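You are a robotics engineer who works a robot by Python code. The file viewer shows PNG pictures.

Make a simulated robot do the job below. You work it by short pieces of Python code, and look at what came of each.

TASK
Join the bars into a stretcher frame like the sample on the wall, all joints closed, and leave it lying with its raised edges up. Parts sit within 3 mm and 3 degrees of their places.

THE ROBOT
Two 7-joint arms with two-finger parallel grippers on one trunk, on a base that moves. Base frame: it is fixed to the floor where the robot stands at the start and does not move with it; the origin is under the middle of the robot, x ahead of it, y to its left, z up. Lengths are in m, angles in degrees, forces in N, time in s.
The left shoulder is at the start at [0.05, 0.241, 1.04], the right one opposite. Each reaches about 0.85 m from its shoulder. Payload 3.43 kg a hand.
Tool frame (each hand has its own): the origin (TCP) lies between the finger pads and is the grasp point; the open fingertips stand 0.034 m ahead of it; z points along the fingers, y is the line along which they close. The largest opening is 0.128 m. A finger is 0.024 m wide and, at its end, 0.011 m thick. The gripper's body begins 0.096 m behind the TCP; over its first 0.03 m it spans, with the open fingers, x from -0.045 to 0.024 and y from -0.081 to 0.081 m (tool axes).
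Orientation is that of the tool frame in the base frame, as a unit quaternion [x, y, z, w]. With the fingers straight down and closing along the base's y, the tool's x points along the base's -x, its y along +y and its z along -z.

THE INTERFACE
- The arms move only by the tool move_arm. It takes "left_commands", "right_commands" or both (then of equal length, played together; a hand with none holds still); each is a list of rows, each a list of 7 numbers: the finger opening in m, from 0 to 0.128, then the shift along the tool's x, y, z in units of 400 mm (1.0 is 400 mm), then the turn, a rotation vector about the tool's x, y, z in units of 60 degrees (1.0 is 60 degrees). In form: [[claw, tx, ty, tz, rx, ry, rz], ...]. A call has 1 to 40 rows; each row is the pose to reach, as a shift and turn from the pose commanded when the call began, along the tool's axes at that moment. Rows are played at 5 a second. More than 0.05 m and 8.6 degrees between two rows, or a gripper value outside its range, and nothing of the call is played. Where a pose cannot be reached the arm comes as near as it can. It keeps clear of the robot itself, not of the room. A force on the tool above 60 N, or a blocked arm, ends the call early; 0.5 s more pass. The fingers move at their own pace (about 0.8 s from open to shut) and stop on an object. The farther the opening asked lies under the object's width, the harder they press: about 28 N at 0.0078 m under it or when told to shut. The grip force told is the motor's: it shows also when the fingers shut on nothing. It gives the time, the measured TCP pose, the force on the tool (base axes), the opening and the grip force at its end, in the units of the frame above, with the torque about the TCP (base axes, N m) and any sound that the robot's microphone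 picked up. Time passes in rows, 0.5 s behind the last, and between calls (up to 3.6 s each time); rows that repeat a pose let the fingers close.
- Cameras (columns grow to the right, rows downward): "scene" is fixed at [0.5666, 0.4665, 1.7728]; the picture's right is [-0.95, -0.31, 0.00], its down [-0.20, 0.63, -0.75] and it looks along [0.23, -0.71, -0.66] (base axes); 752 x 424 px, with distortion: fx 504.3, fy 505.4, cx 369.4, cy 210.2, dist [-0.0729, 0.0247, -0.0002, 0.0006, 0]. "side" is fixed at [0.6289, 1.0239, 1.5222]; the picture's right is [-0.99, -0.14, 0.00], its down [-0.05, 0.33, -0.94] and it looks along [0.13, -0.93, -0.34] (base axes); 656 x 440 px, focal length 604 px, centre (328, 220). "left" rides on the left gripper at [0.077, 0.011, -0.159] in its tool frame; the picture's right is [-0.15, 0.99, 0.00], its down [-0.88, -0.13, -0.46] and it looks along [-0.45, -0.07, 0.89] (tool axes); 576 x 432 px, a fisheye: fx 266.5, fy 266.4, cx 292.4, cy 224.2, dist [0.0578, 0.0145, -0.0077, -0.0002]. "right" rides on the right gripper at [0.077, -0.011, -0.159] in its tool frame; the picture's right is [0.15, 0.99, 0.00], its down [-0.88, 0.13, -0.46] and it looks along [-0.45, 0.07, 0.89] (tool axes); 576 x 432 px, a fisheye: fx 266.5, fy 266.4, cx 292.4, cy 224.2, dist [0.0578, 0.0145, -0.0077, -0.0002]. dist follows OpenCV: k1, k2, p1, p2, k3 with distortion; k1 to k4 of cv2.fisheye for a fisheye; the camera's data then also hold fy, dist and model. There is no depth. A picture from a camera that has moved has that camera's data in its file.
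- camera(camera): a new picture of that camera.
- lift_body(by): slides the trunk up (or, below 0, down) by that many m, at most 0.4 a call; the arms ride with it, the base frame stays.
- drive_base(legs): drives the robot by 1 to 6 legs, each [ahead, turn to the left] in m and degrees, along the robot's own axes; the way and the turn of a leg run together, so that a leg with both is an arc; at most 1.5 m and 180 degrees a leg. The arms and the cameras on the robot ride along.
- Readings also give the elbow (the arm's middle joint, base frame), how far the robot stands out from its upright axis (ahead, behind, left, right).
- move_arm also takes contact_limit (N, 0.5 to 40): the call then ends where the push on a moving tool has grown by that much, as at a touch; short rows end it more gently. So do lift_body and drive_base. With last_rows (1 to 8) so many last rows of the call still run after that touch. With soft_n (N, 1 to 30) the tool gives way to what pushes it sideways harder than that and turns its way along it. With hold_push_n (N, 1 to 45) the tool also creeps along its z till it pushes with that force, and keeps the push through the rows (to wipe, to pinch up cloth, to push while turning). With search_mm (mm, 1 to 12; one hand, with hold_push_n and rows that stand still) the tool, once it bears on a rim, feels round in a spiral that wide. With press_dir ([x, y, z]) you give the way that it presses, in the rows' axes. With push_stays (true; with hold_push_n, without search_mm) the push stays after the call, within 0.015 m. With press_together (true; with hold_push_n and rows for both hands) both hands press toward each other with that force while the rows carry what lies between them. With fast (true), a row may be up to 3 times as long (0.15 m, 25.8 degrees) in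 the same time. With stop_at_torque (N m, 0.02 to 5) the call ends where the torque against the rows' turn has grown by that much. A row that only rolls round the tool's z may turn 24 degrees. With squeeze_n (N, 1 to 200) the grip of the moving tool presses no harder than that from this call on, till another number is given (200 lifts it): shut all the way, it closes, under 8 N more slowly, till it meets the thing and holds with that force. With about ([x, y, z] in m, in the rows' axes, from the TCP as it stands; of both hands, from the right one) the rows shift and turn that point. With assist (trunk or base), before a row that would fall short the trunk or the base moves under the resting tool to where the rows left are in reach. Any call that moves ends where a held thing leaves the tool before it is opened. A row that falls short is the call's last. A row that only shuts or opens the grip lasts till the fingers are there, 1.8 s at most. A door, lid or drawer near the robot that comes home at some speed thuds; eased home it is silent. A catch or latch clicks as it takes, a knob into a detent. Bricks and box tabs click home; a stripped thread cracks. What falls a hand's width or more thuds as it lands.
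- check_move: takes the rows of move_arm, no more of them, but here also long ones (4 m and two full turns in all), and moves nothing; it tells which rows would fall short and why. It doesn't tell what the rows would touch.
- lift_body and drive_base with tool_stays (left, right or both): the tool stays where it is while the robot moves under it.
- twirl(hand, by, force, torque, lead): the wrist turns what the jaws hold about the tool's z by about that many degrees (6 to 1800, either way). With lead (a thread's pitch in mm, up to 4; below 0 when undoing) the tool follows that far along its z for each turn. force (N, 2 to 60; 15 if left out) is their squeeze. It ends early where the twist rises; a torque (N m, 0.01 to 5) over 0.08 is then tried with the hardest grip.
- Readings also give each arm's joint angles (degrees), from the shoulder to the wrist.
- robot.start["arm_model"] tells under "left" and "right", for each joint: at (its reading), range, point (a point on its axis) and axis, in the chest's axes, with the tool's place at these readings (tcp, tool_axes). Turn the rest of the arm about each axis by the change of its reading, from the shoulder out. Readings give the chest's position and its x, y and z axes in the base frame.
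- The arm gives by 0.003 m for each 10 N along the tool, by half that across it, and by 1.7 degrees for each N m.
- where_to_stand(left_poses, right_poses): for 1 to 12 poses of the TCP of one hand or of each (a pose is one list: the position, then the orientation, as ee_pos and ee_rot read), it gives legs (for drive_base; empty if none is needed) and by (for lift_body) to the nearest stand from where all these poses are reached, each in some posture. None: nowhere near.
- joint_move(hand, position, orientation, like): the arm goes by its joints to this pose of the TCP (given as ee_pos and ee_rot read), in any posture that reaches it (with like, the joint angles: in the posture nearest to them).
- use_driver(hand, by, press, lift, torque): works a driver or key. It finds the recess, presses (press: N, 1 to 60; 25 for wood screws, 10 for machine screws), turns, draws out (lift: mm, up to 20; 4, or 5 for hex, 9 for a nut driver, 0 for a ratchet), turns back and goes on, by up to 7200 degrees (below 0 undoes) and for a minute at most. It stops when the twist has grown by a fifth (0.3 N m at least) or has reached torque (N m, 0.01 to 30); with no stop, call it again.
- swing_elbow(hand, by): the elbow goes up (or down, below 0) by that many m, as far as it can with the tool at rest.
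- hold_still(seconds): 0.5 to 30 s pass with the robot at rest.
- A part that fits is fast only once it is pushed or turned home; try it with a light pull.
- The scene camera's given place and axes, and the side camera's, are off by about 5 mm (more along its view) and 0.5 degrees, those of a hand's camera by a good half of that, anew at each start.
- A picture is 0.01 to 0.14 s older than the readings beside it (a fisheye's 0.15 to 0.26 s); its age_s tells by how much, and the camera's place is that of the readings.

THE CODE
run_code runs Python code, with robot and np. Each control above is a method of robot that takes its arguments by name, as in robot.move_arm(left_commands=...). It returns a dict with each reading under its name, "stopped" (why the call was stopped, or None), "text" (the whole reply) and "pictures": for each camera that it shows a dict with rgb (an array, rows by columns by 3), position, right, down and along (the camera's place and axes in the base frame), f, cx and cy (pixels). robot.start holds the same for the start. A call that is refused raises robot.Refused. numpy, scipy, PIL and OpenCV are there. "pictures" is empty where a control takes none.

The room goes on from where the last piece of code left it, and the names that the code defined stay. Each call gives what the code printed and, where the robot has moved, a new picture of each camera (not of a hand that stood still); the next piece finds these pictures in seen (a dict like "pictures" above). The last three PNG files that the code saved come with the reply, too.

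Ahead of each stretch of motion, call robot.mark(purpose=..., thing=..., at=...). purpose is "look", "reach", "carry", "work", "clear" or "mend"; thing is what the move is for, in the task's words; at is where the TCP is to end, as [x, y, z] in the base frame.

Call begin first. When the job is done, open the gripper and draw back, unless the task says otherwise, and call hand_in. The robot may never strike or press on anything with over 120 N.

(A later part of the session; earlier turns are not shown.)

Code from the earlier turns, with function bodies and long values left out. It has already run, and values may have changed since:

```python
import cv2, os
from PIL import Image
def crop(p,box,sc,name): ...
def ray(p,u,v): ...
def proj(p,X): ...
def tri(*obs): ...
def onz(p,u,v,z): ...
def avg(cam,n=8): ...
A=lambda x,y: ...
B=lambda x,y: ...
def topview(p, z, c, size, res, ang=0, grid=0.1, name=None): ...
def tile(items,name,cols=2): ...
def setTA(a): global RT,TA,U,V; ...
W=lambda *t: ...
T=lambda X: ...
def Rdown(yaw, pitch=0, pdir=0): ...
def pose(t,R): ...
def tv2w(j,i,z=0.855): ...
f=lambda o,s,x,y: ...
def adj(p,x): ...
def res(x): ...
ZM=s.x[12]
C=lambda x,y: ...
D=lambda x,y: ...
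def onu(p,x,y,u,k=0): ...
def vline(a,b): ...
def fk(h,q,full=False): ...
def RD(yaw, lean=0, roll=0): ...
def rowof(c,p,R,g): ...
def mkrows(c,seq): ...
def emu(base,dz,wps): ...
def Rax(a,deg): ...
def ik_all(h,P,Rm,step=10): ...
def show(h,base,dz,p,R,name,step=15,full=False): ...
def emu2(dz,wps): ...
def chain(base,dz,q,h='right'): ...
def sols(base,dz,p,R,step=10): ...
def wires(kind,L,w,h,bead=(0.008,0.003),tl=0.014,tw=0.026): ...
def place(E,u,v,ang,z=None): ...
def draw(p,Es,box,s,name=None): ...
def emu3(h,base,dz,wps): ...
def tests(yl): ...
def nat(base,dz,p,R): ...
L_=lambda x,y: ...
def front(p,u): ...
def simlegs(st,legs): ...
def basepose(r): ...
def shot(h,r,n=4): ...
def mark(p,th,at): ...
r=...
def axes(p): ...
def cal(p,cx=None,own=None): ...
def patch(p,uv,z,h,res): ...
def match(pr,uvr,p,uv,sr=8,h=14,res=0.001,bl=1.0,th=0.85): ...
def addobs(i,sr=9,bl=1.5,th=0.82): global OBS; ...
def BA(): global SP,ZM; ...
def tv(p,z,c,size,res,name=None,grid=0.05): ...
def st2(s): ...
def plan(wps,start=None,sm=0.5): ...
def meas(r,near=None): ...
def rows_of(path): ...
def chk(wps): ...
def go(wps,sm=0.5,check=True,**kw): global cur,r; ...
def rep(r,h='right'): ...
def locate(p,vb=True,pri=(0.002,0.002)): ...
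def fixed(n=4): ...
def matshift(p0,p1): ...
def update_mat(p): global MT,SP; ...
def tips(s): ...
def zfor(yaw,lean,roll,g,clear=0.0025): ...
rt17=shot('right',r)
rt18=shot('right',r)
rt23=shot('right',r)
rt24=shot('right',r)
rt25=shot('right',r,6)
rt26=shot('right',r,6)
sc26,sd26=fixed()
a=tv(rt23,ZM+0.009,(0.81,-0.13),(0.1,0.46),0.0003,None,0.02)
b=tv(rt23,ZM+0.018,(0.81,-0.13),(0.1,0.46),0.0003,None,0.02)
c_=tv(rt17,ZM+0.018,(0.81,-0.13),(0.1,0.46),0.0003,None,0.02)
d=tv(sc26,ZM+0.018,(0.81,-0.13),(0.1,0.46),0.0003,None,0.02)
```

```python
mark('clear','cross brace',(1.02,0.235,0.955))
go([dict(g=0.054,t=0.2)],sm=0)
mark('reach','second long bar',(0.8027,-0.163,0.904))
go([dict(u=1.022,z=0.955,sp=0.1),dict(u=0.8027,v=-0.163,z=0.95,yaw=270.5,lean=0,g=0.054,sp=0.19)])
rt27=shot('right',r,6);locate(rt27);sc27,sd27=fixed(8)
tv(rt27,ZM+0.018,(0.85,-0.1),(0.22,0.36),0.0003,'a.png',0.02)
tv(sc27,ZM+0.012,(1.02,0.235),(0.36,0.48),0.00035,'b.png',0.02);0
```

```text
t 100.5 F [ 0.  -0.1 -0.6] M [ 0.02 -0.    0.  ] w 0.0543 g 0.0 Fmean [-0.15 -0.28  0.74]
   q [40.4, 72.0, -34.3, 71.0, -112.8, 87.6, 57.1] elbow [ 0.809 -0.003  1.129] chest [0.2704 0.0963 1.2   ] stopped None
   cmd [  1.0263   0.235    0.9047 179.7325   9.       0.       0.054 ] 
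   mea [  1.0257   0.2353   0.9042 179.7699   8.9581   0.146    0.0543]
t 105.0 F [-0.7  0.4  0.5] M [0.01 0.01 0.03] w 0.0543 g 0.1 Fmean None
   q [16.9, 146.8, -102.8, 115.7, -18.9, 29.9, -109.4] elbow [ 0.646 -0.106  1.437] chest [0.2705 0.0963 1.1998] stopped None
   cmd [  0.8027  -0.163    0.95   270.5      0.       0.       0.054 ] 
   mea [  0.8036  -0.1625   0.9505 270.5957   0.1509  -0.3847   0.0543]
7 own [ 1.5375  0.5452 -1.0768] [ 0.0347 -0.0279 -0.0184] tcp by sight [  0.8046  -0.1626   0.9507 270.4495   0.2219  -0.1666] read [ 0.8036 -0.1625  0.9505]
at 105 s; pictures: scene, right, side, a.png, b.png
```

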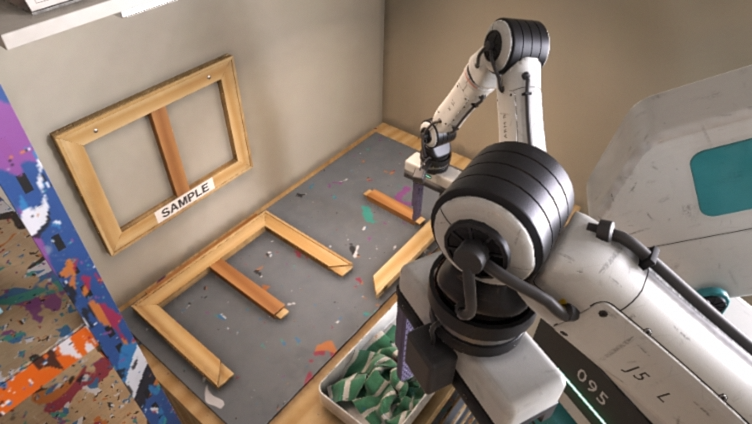

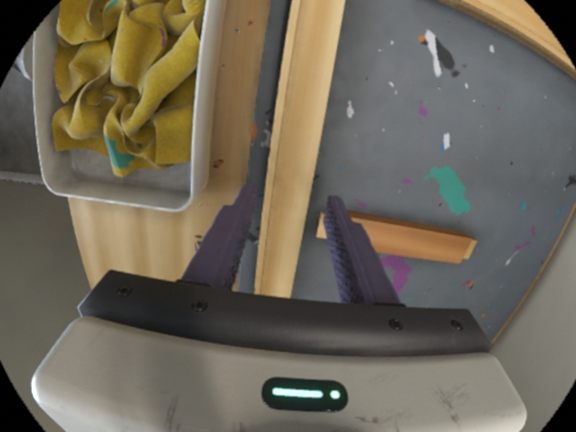

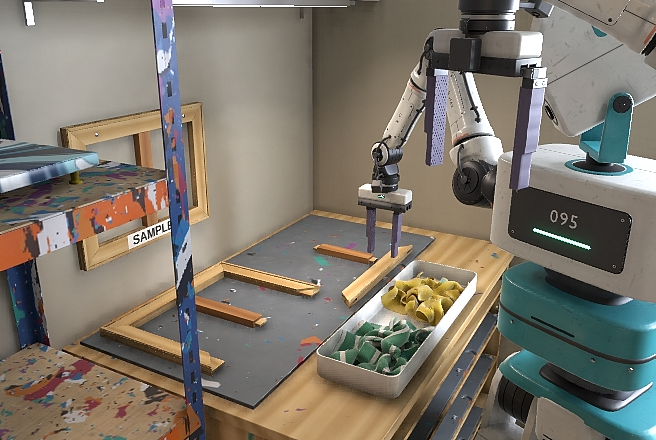

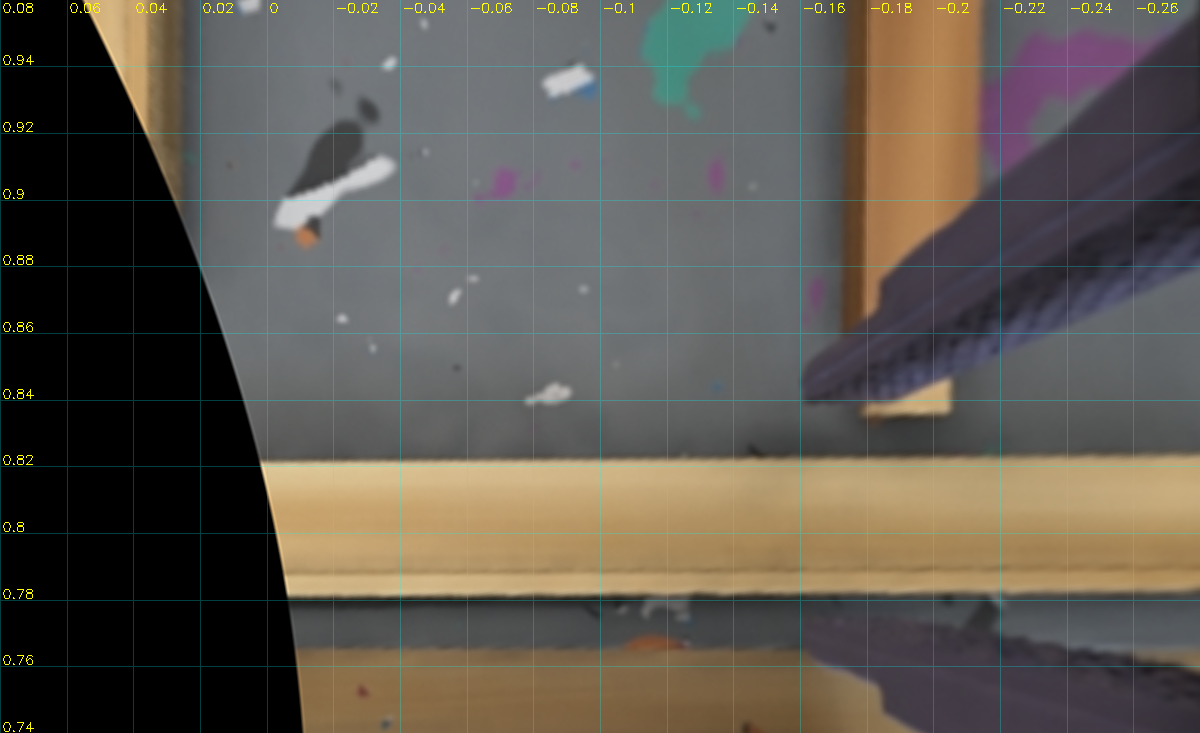

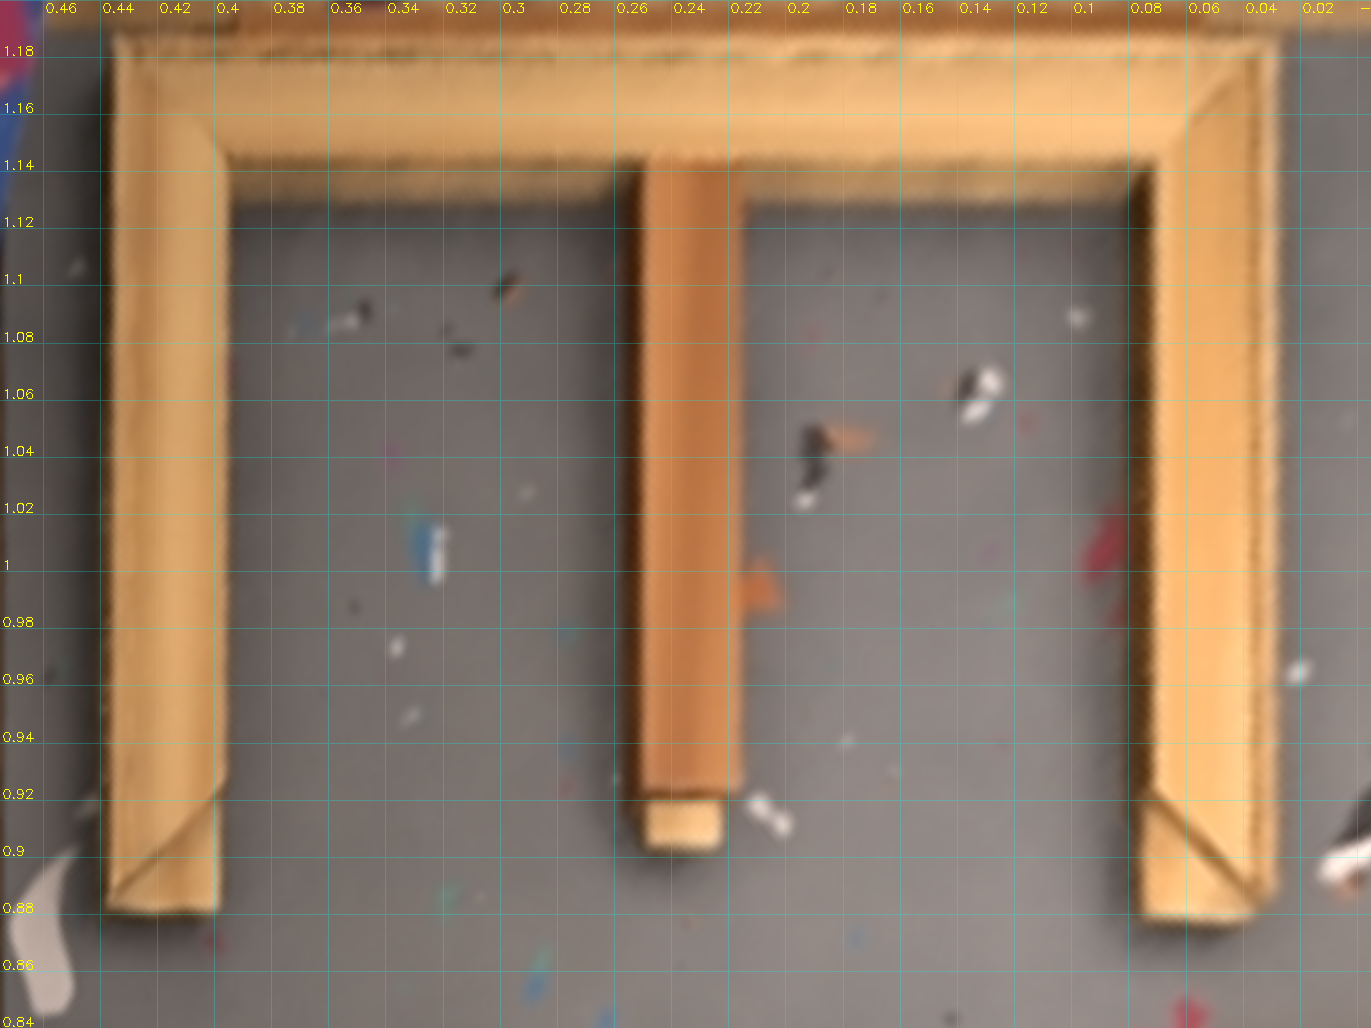

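```python
go([dict(u=0.8012,z=0.9037,yaw=270.45,g=0.051,sp=0.06)],sm=0.4)
go([dict(g=0.0,t=0.2)],sm=0)
rt28=shot('right',r,6);e28=locate(rt28)
a=tv(rt23,ZM,(0.85,-0.11),(0.1,0.2),0.00015,None,0.01);b=tv(rt28,ZM,(0.85,-0.11),(0.1,0.2),0.00015,None,0.01)
Image.fromarray(np.vstack([a,b])).save('a.png')
for uv in [(0.846,-0.085),(0.88,-0.056),(0.915,-0.07),(0.948,-0.09),(0.917,-0.138),(0.915,-0.015)]:
    m=match(cal(rt23),uv,cal(rt28),uv,sr=8,h=20,res=0.0005,bl=2,th=0.7)
    if m is not None: print(uv,(T(onz(cal(rt28),*m,ZM))[:2]-uv)*1000)
def prof(p,P0,P1,off,n=400):
    t=np.linspace(0,1,n)[:,None];acc=0
    for k in np.linspace(-1,1,9):
        X=(np.array(P0)+t*(np.array(P1)-P0)+k*np.array(off))@RT.T;m=proj(cal(p),X).astype(np.float32)[None]
        acc=acc+cv2.remap(p['rgb'].astype(np.float32),m[...,0],m[...,1],cv2.INTER_CUBIC)[0]
    return acc/9
def edge(p,P,d,off,half=0.004,ch=0):
    P=np.array(P,float);d=np.array(d,float);y=prof(p,P-d*half,P+d*half,off,161)[:,ch]
    g=np.abs(np.gradient(cv2.GaussianBlur(y[None],(0,0),4)[0]));w=np.clip(g-0.5*g.max(),0,None)
    return P+d*(np.linspace(-half,half,161)@w/w.sum())
for p in (rt23,rt17,rt24,rt18):
    e=[edge(p,(0.8222,v,ZM+0.009),(0,1,0),(0.001,0,0))[1] for v in(-0.1135,-0.140)];print('mortise',np.array(e),np.mean(e))
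```

```text
t 106.7 F [-0.3  0.2  0.1] M [ 0.04  0.   -0.01] w 0.0511 g 0.1 Fmean None
   q [18.4, 139.3, -105.6, 115.2, -20.2, 22.6, -108.3] elbow [ 0.676 -0.116  1.407] chest [0.2705 0.0962 1.1999] stopped None
   cmd [  0.8012  -0.163    0.9037 270.45     0.       0.       0.051 ] 
   mea [  0.8018  -0.1632   0.9035 270.5961   0.0569  -0.3192   0.0511]
t 107.5 F [-0.7 -0.2 -0.5] M [ 0.22 -0.    0.03] w 0.0398 g 28.0 Fmean [-0.25 -0.34  0.35]
   q [18.4, 139.3, -105.7, 115.2, -20.2, 22.5, -108.3] elbow [ 0.676 -0.116  1.407] chest [0.2704 0.0963 1.1999] stopped None
   cmd [  0.8012  -0.163    0.9037 270.45     0.       0.       0.    ] 
   mea [  0.8018  -0.1631   0.9035 270.5961   0.0569  -0.3192   0.0398]
7 own [ 0.6342 -0.1041 -0.9165] [-0.0189 -0.018   0.0275] tcp by sight [  0.8016  -0.1625   0.9031 270.4366   0.1447  -0.1883] read [ 0.8018 -0.1631  0.9035]
(0.846, -0.085) [ 0.042  -0.0944]
(0.88, -0.056) [0.0151 0.0505]
(0.915, -0.07) [-0.03    0.0596]
(0.948, -0.09) [-0.0602  0.2465]
(0.917, -0.138) [-0.0863  0.0075]
(0.915, -0.015) [0.0644 0.0182]
mortise [-0.1136 -0.1401] -0.12685638312714045
mortise [-0.1138 -0.1402] -0.12699297301649112
mortise [-0.1136 -0.14  ] -0.12680335683742713
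mortise [-0.1137 -0.14  ] -0.1268750455508881
at 108 s; pictures: scene, right, side, a.png
```

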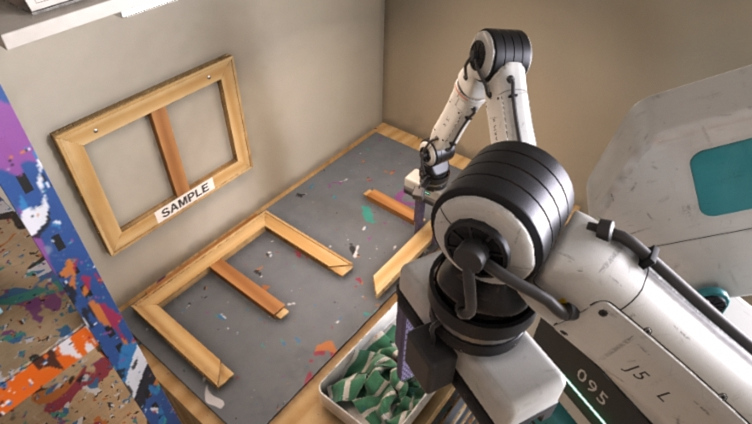

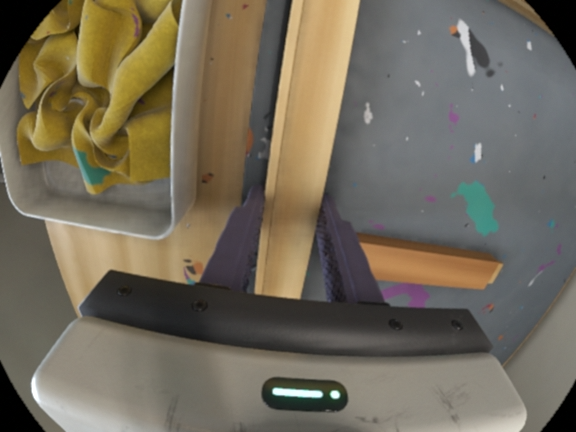

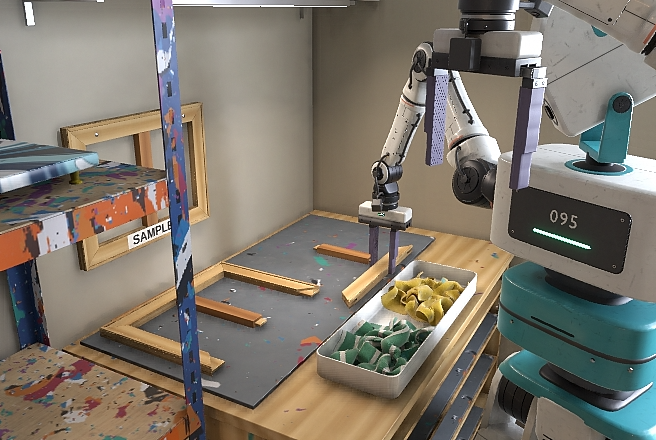

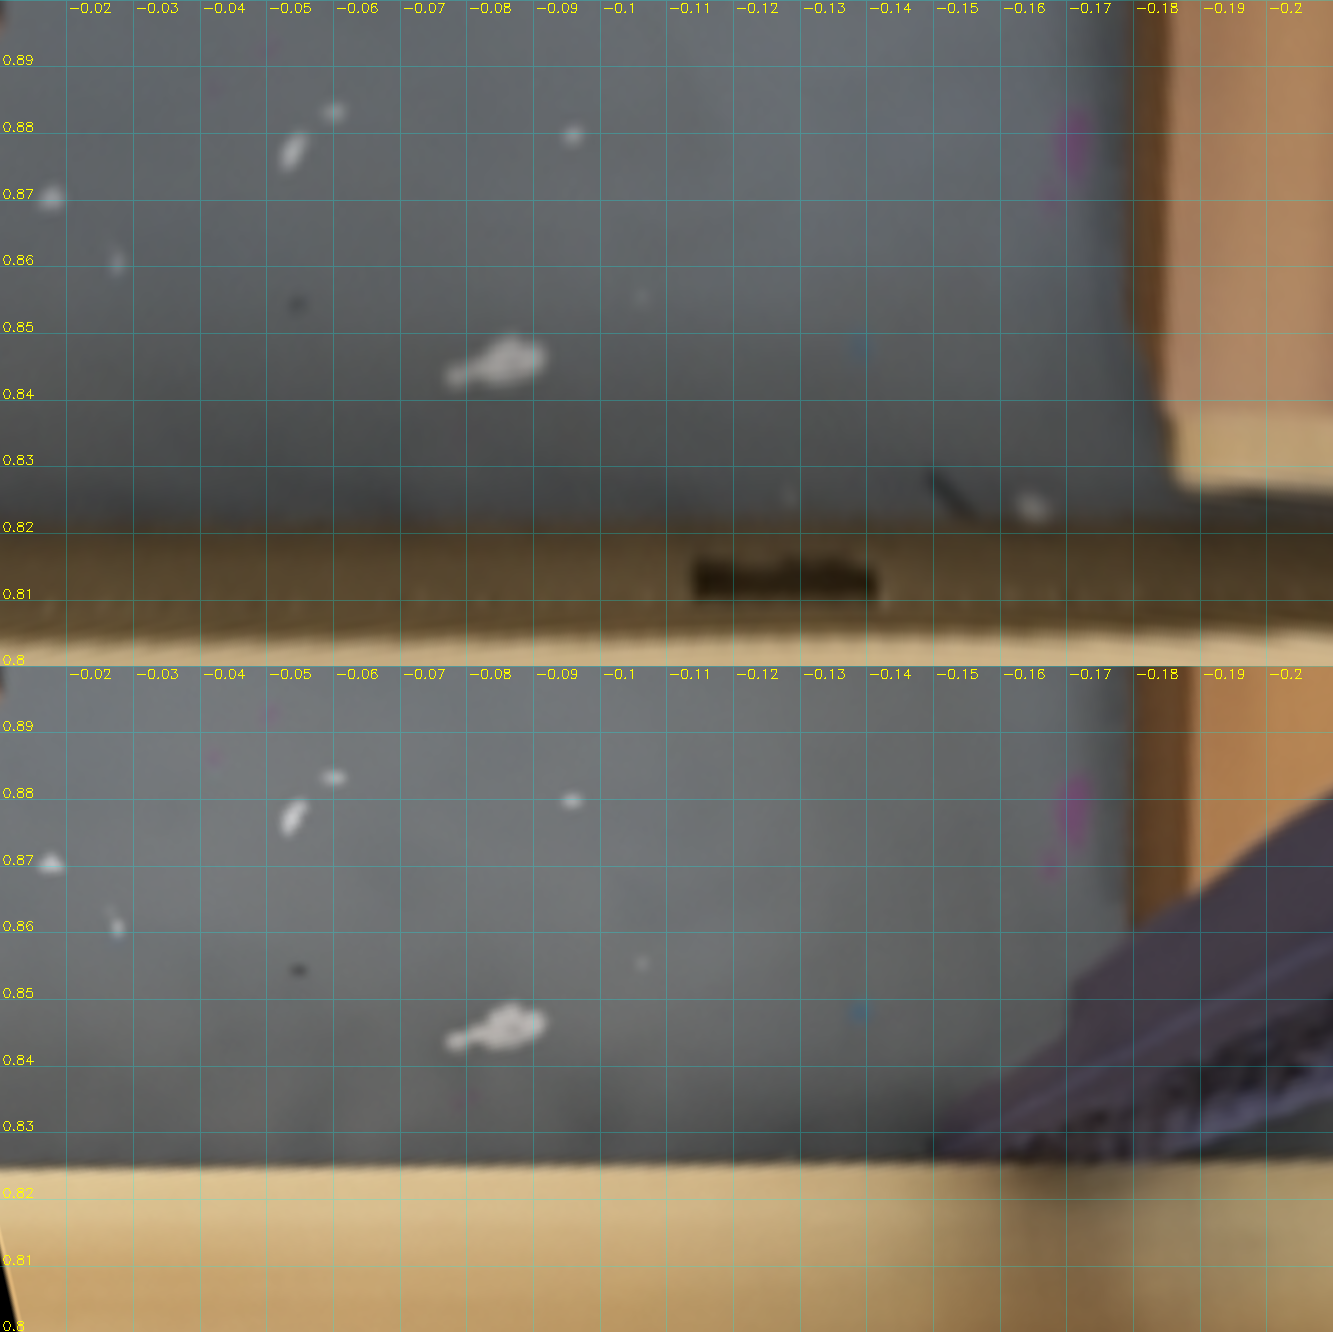

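```python
pc=cal(rt28);MORT=axes(pc).T@(W(0.8222,-0.12687,ZM+0.009)-pc['position'])
ENDS=[axes(pc).T@(W(0.8222-s_*0.0012,-0.12687+s_*0.1605,ZM+0.009)-pc['position']) for s_ in(1,-1)]
mark('carry','second long bar',(0.853,0.2,0.904))
go([dict(z=0.92,sp=0.06),dict(u=0.815,v=0.13,yaw=270,sp=0.17),dict(u=0.845,v=0.2,z=0.916,sp=0.12),dict(u=0.852,z=0.9034,sp=0.03),dict(t=0.4)])
def status():
    global rtN,scN,sdN
    rtN=shot('right',r,6);locate(rtN);scN,sdN=fixed(6);pc=cal(rtN)
    print('mortise',T(pc['position']+axes(pc)@MORT)-[0,0,ZM],'corners',[T(pc['position']+axes(pc)@e)-[0,0,ZM] for e in ENDS])
status()
for u_ in (0.93,0.96,1.0,1.05):
    e=[edge(rtN,(u_,v,ZM+0.018),(0,1,0),(0.004,0,0),0.003)[1] for v in(0.253,0.219)];print('brace',u_,np.array(e),np.mean(e))
e=[edge(rtN,(0.912,v,ZM+0.012),(0,1,0),(0.002,0,0),0.003)[1] for v in(0.249,0.223)];print('tenon',np.array(e),np.mean(e))
tv(rtN,ZM+0.012,(0.91,0.24),(0.18,0.3),0.00025,'a.png',0.01)
tv(scN,ZM+0.012,(0.92,0.235),(0.2,0.48),0.0003,'b.png',0.02);0
```

```text
t 112.1 F [-0.1 -1.1  0.5] M [0.26 0.03 0.06] w 0.0398 g 28.0 Fmean [ 0.18  0.   -0.57]
   q [-27.7, 137.7, -24.4, 110.6, -43.1, 30.8, -29.9] elbow [0.758 0.063 1.388] chest [0.2706 0.0962 1.1997] stopped None
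   cmd [  0.852    0.2      0.9034 270.       0.       0.       0.    ] 
   mea [  0.8522   0.1992   0.9034 270.0234   0.1886  -0.1302   0.0398]
4 own [0.4148 0.1405 0.2542] [ 0.0113 -0.0649 -0.111 ] tcp by sight [  0.8514   0.1998   0.9034 269.9154   0.1216  -0.2132] read [0.8522 0.1992 0.9034]
mortise [0.8723 0.2353 0.0093] corners [array([0.8726, 0.3958, 0.0092]), array([0.8721, 0.0748, 0.0094])]
brace 0.93 [0.2525 0.2192] 0.23584891700199767
brace 0.96 [0.2525 0.2189] 0.23567111199223928
brace 1.0 [0.2524 0.2187] 0.2355731245981384
brace 1.05 [0.2523 0.2186] 0.2354257195182069
tenon [0.2488 0.2232] 0.2360015296914136
at 112 s; pictures: scene, right, side, a.png, b.png
```

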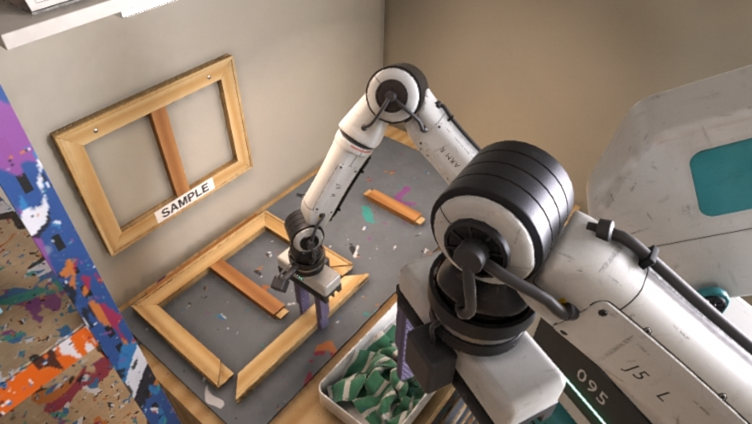

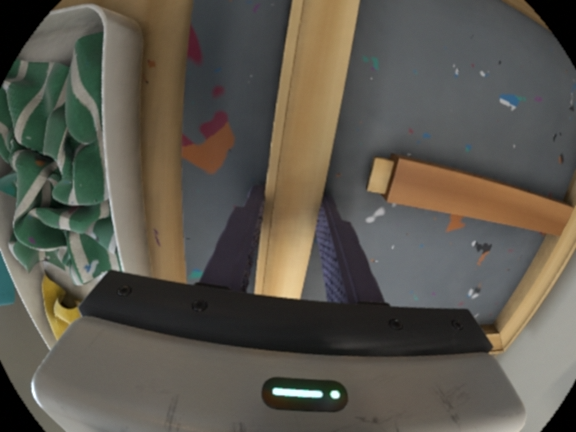

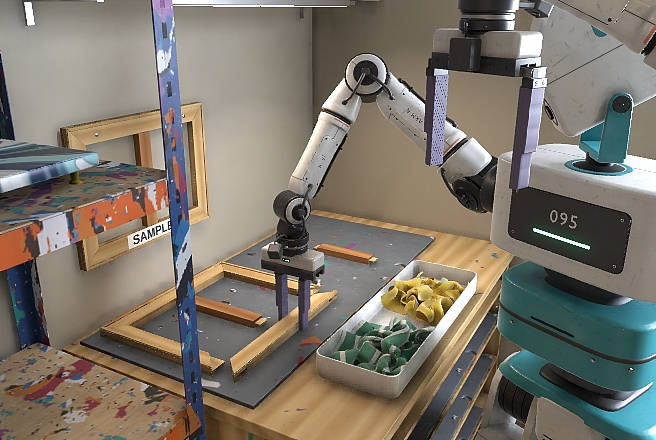

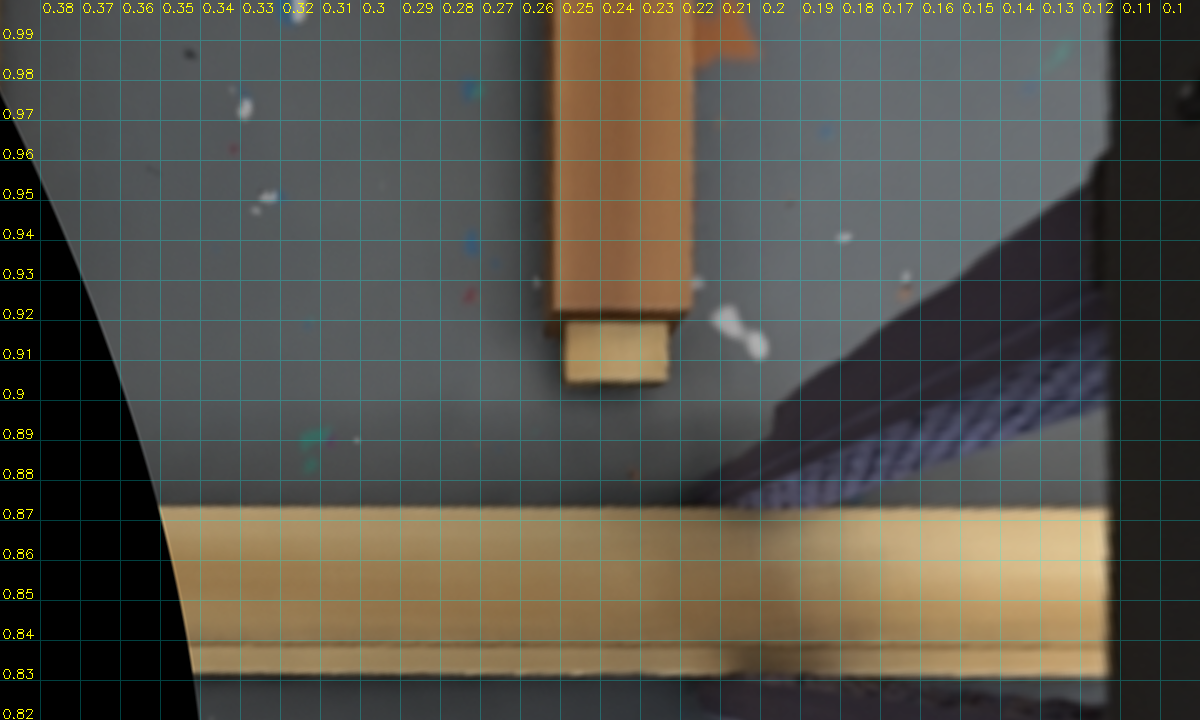

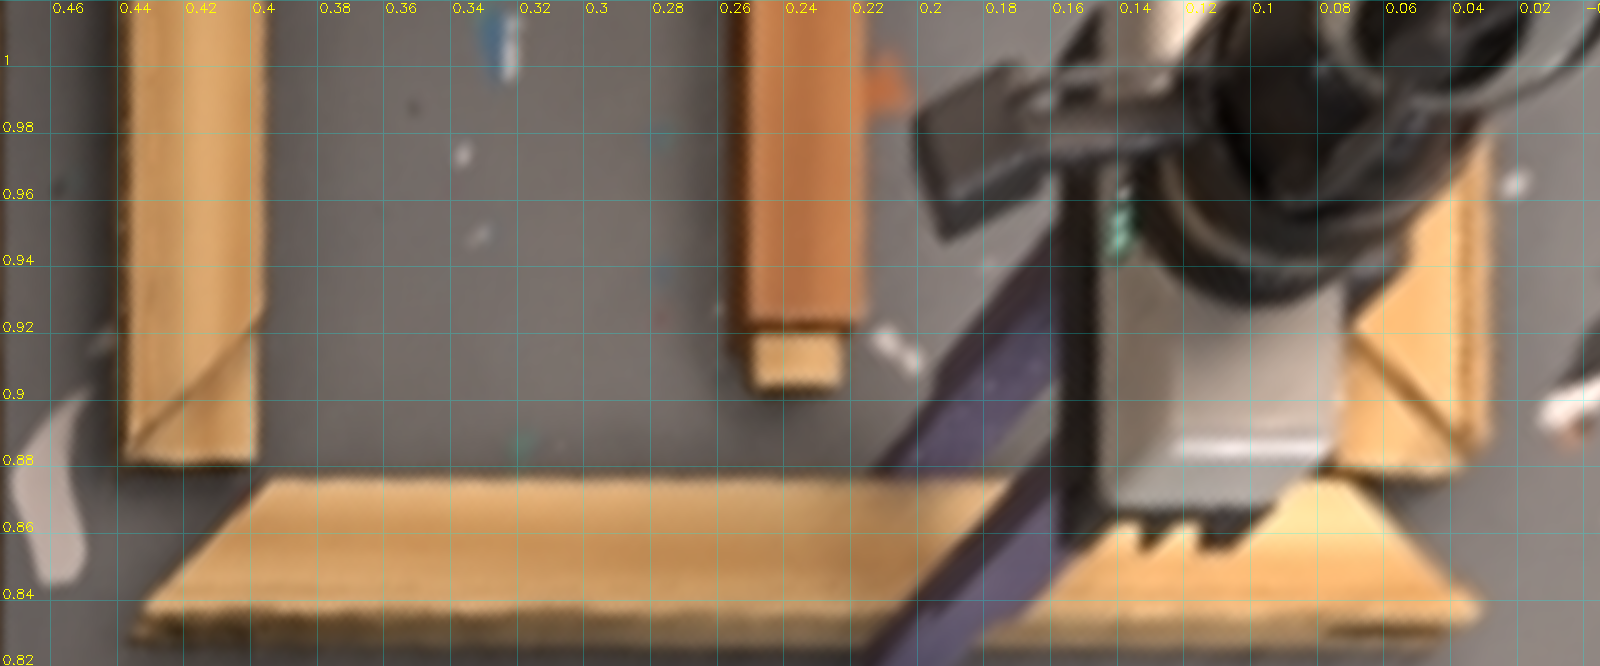

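```python
mark('work','second long bar',(0.899,0.2006,0.903))
go([dict(u=0.855,v=0.2007,z=0.9028,lean=0.2,yaw=270.05,sp=0.008),dict(u=0.882,sp=0.016),dict(t=0.4)],sm=0.2,contact_limit=4)
status()
e=[edge(rtN,(0.912,v,ZM+0.012),(0,1,0),(0.002,0,0),0.003)[1] for v in(0.249,0.223)];print('tenon',np.array(e),np.mean(e))
tv(rtN,ZM+0.012,(0.91,0.24),(0.18,0.3),0.00025,'a.png',0.01)
tv(scN,ZM+0.012,(1.02,0.235),(0.36,0.48),0.00035,'b.png',0.02);0
```

```text
t 113.9 F [ 0.1 -0.9  0.2] M [ 0.01 -0.04  0.04] w 0.0398 g 27.9 Fmean None
   q [-26.7, 134.3, -23.0, 108.4, -47.4, 34.1, -27.9] elbow [0.764 0.047 1.378] chest [0.2704 0.0963 1.1996] stopped stopped in row 7 (right hand): the force on the tool changed by as much as was asked; the commanded pose now lies on the row's line, as far along as the tool got
   cmd [  0.8632   0.2007   0.9028 270.05     0.2      0.       0.    ] 
   mea [  0.8632   0.2006   0.9042 270.0234   0.1886  -0.1302   0.0398]
5 own [-0.0903 -0.7501 -0.0836] [ 0.0019 -0.1    -0.0431] tcp by sight [  0.8614   0.2011   0.9031 269.8992   0.2117  -0.2351] read [0.8632 0.2006 0.9042]
mortise [0.8824 0.2366 0.009 ] corners [array([0.8827, 0.3971, 0.0092]), array([0.8821, 0.0761, 0.0088])]
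tenon [0.2489 0.2233] 0.2361058002765016
at 114 s; pictures: scene, right, side, a.png, b.png
```

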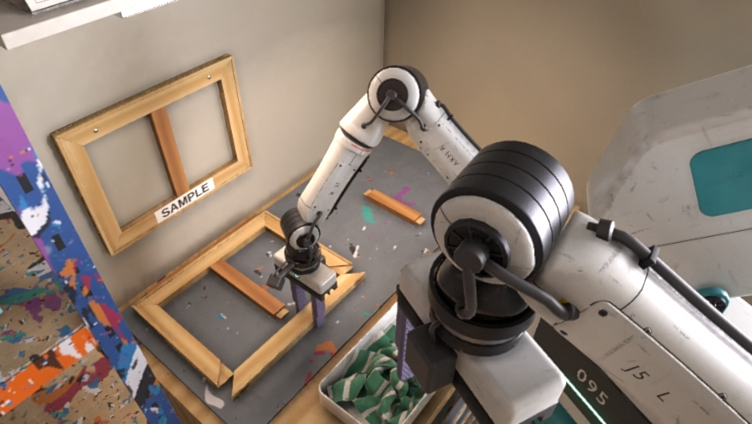

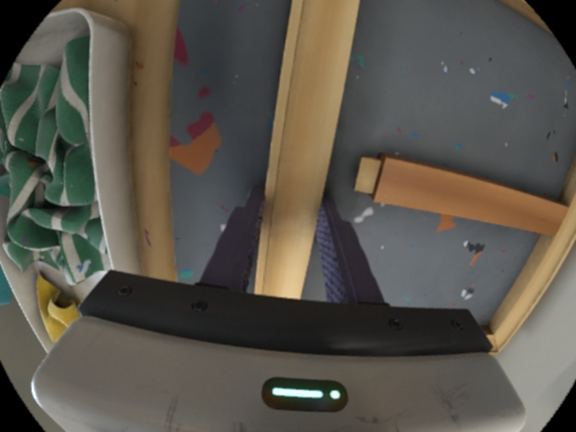

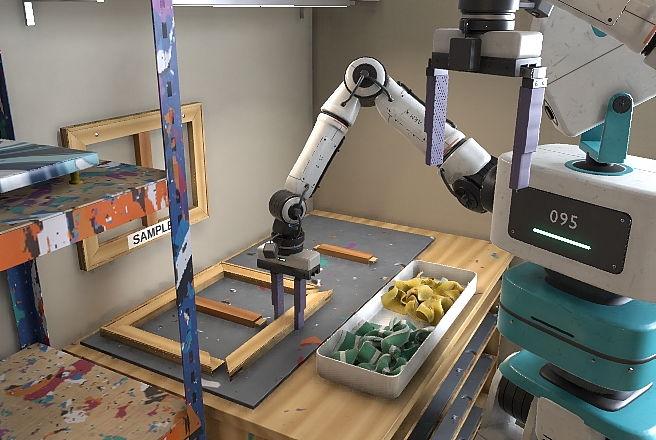

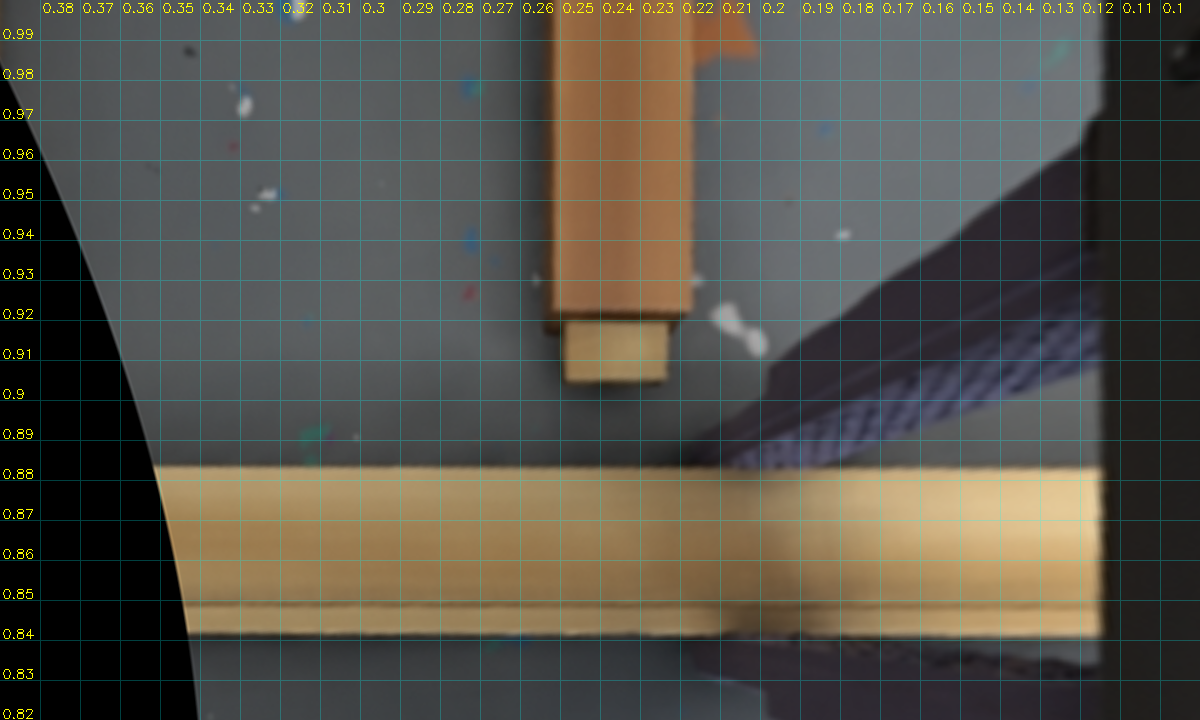

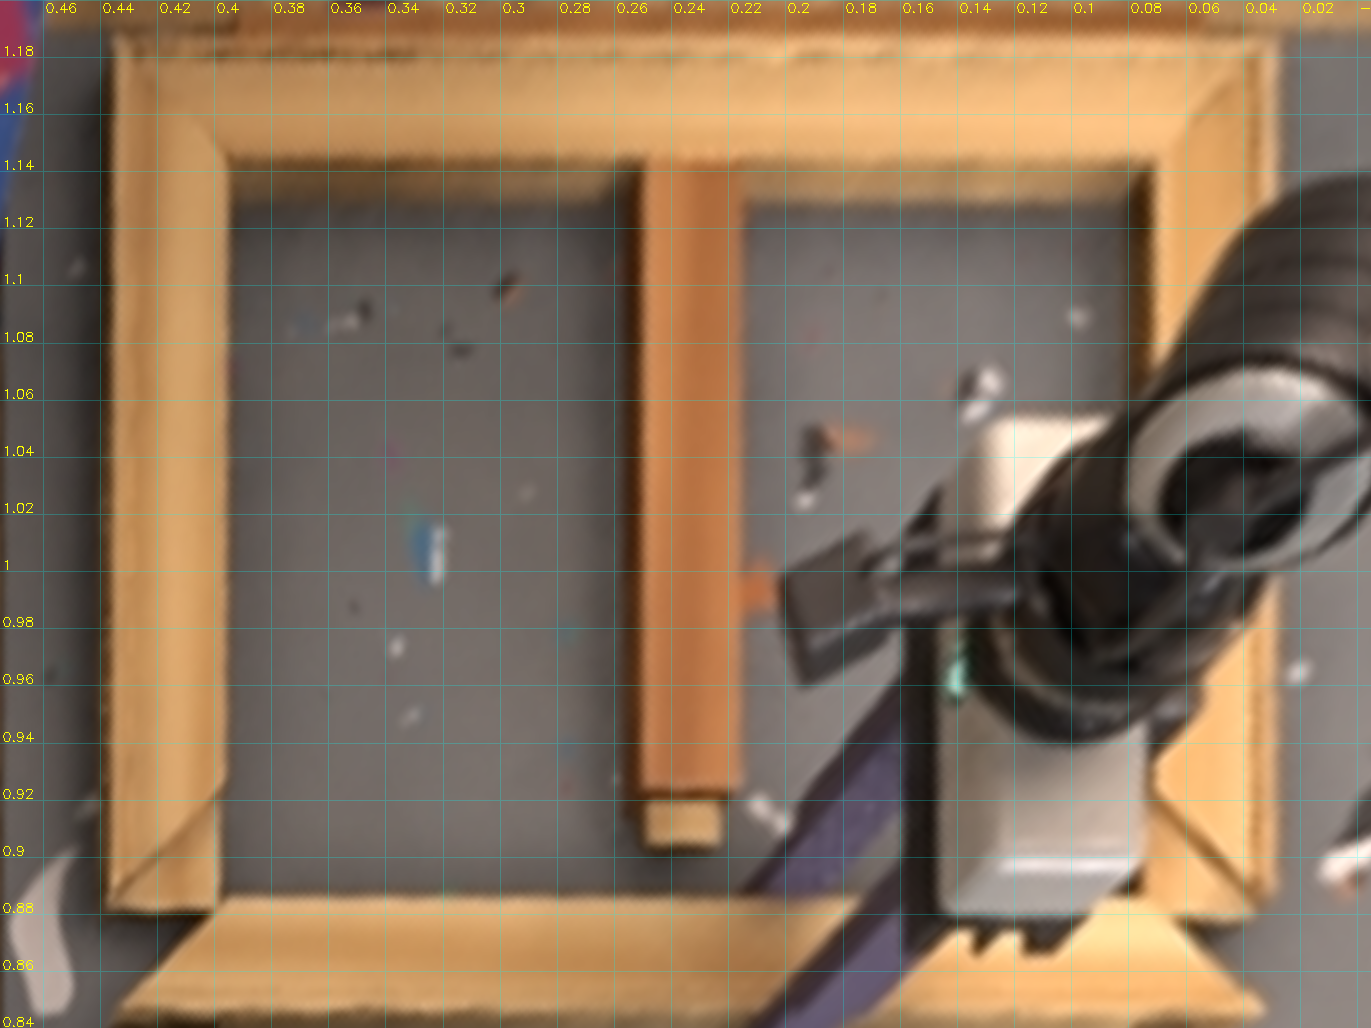

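```python
go([dict(z=0.9022,v=0.2003,lean=0.12,t=0.3),dict(u=0.8672,sp=0.008),dict(t=0.6)],sm=0.1)
status()
tile([(sdN,(200,345,260,390),11),(sdN,(290,272,350,317),11),(scN,(205,360,265,405),11),(scN,(320,250,380,295),11)],'a.png')
```

```text
t 115.5 F [-1.7  0.3  2.2] M [-0.03  0.01  0.04] w 0.0398 g 28.1 Fmean [-1.98  0.45  2.28]
   q [-26.7, 133.7, -22.9, 107.6, -47.4, 34.6, -28.4] elbow [0.762 0.047 1.378] chest [0.27   0.0963 1.1996] stopped None
   cmd [  0.8672   0.2003   0.9022 270.05     0.12     0.       0.    ] 
   mea [  0.8647   0.2005   0.9035 270.0234   0.1886  -0.1302   0.0398]
5 own [ 0.6127 -0.446  -0.7263] [ 0.0046 -0.0432 -0.0073] tcp by sight [  0.8643   0.2008   0.903  269.9481   0.2186  -0.1894] read [0.8647 0.2005 0.9035]
mortise [0.8852 0.2364 0.0089] corners [array([0.8854, 0.3969, 0.0091]), array([0.8851, 0.0759, 0.0087])]
at 116 s; pictures: scene, side, a.png
```

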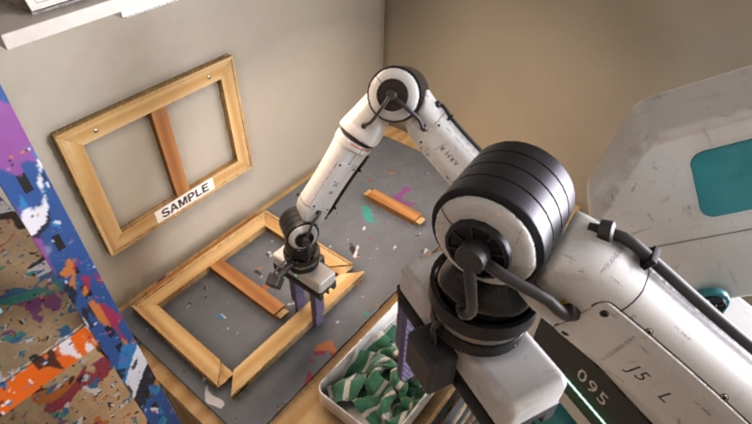

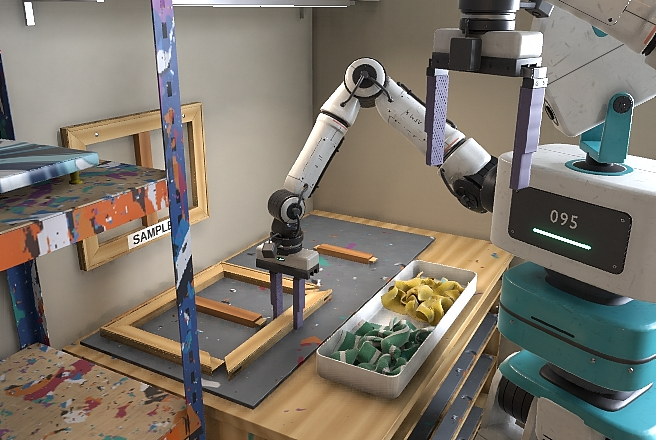

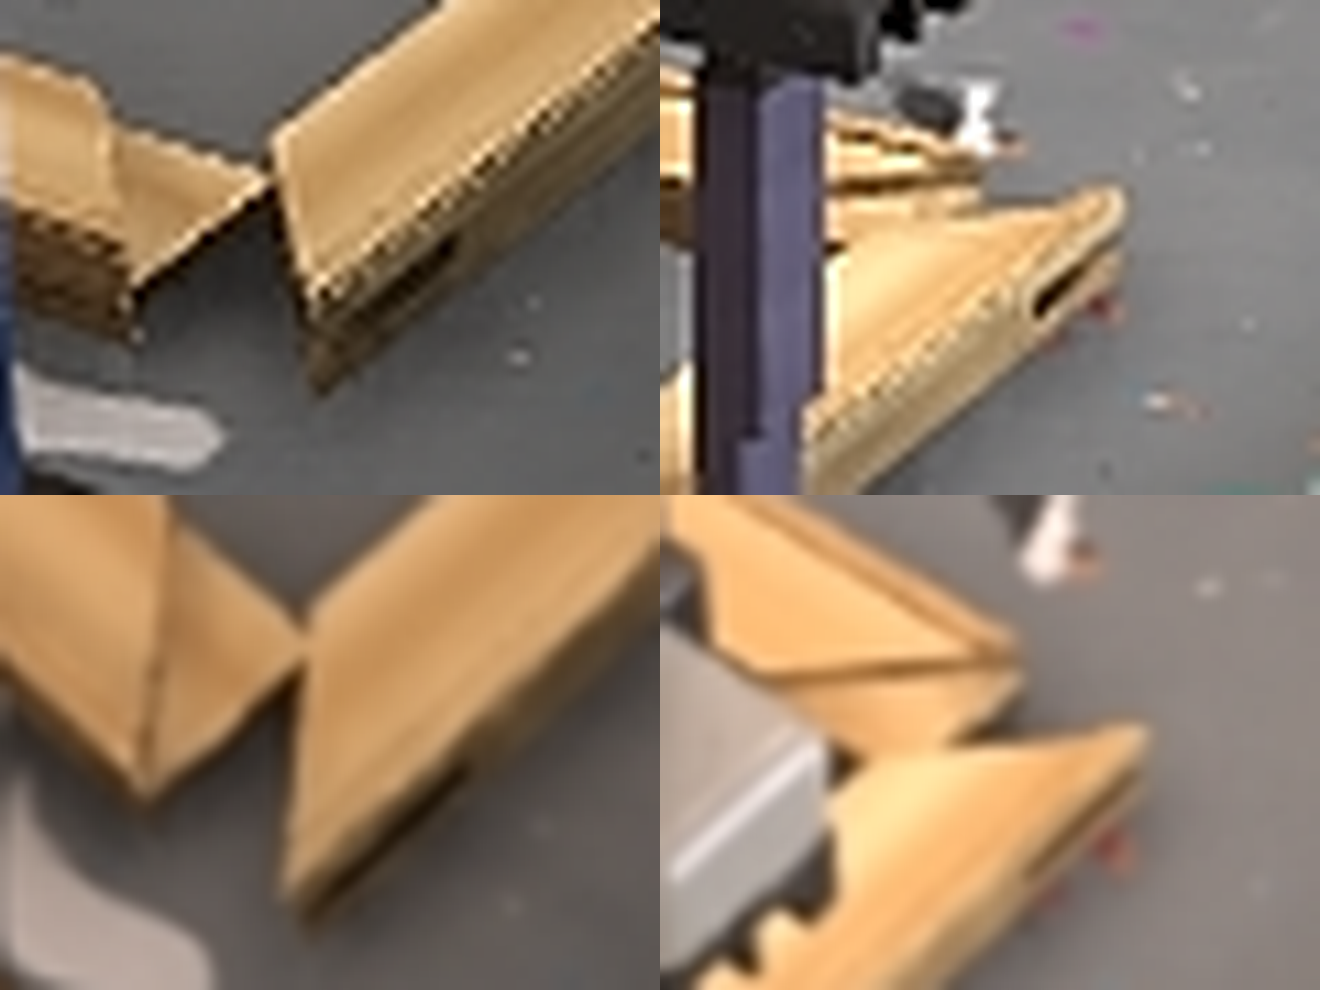

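```python
go([dict(u=0.88,v=0.2001,z=0.9024,sp=0.015),dict(u=0.9025,sp=0.012),dict(t=0.5)],sm=0.2,contact_limit=7)
status()
tv(rtN,ZM+0.018,(0.93,0.24),(0.18,0.3),0.00025,'a.png',0.01)
tv(scN,ZM+0.018,(1.02,0.235),(0.36,0.48),0.00035,'b.png',0.02);0
```

```text
t 119.3 F [-0.4 -1.1  2.7] M [-0.07  0.04  0.  ] w 0.0398 g 27.9 Fmean [-0.91 -0.38  2.21]
   q [-28.1, 129.6, -20.9, 99.5, -46.7, 39.8, -33.2] elbow [0.777 0.038 1.36 ] chest [0.2701 0.0961 1.1996] stopped None
   cmd [  0.9025   0.2001   0.9024 270.05     0.12     0.       0.    ] 
   mea [  0.8995   0.1997   0.9037 270.0234   0.1886  -0.1302   0.0398]
5 own [0.0687 0.3896 0.4535] [ 0.0087 -0.0455  0.0067] tcp by sight [  0.8997   0.2001   0.9032 269.9571   0.1933  -0.1151] read [0.8995 0.1997 0.9037]
mortise [0.9205 0.2356 0.0091] corners [array([0.9207, 0.3961, 0.0092]), array([0.9204, 0.0751, 0.009 ])]
at 119 s; pictures: scene, right, side, a.png, b.png
```

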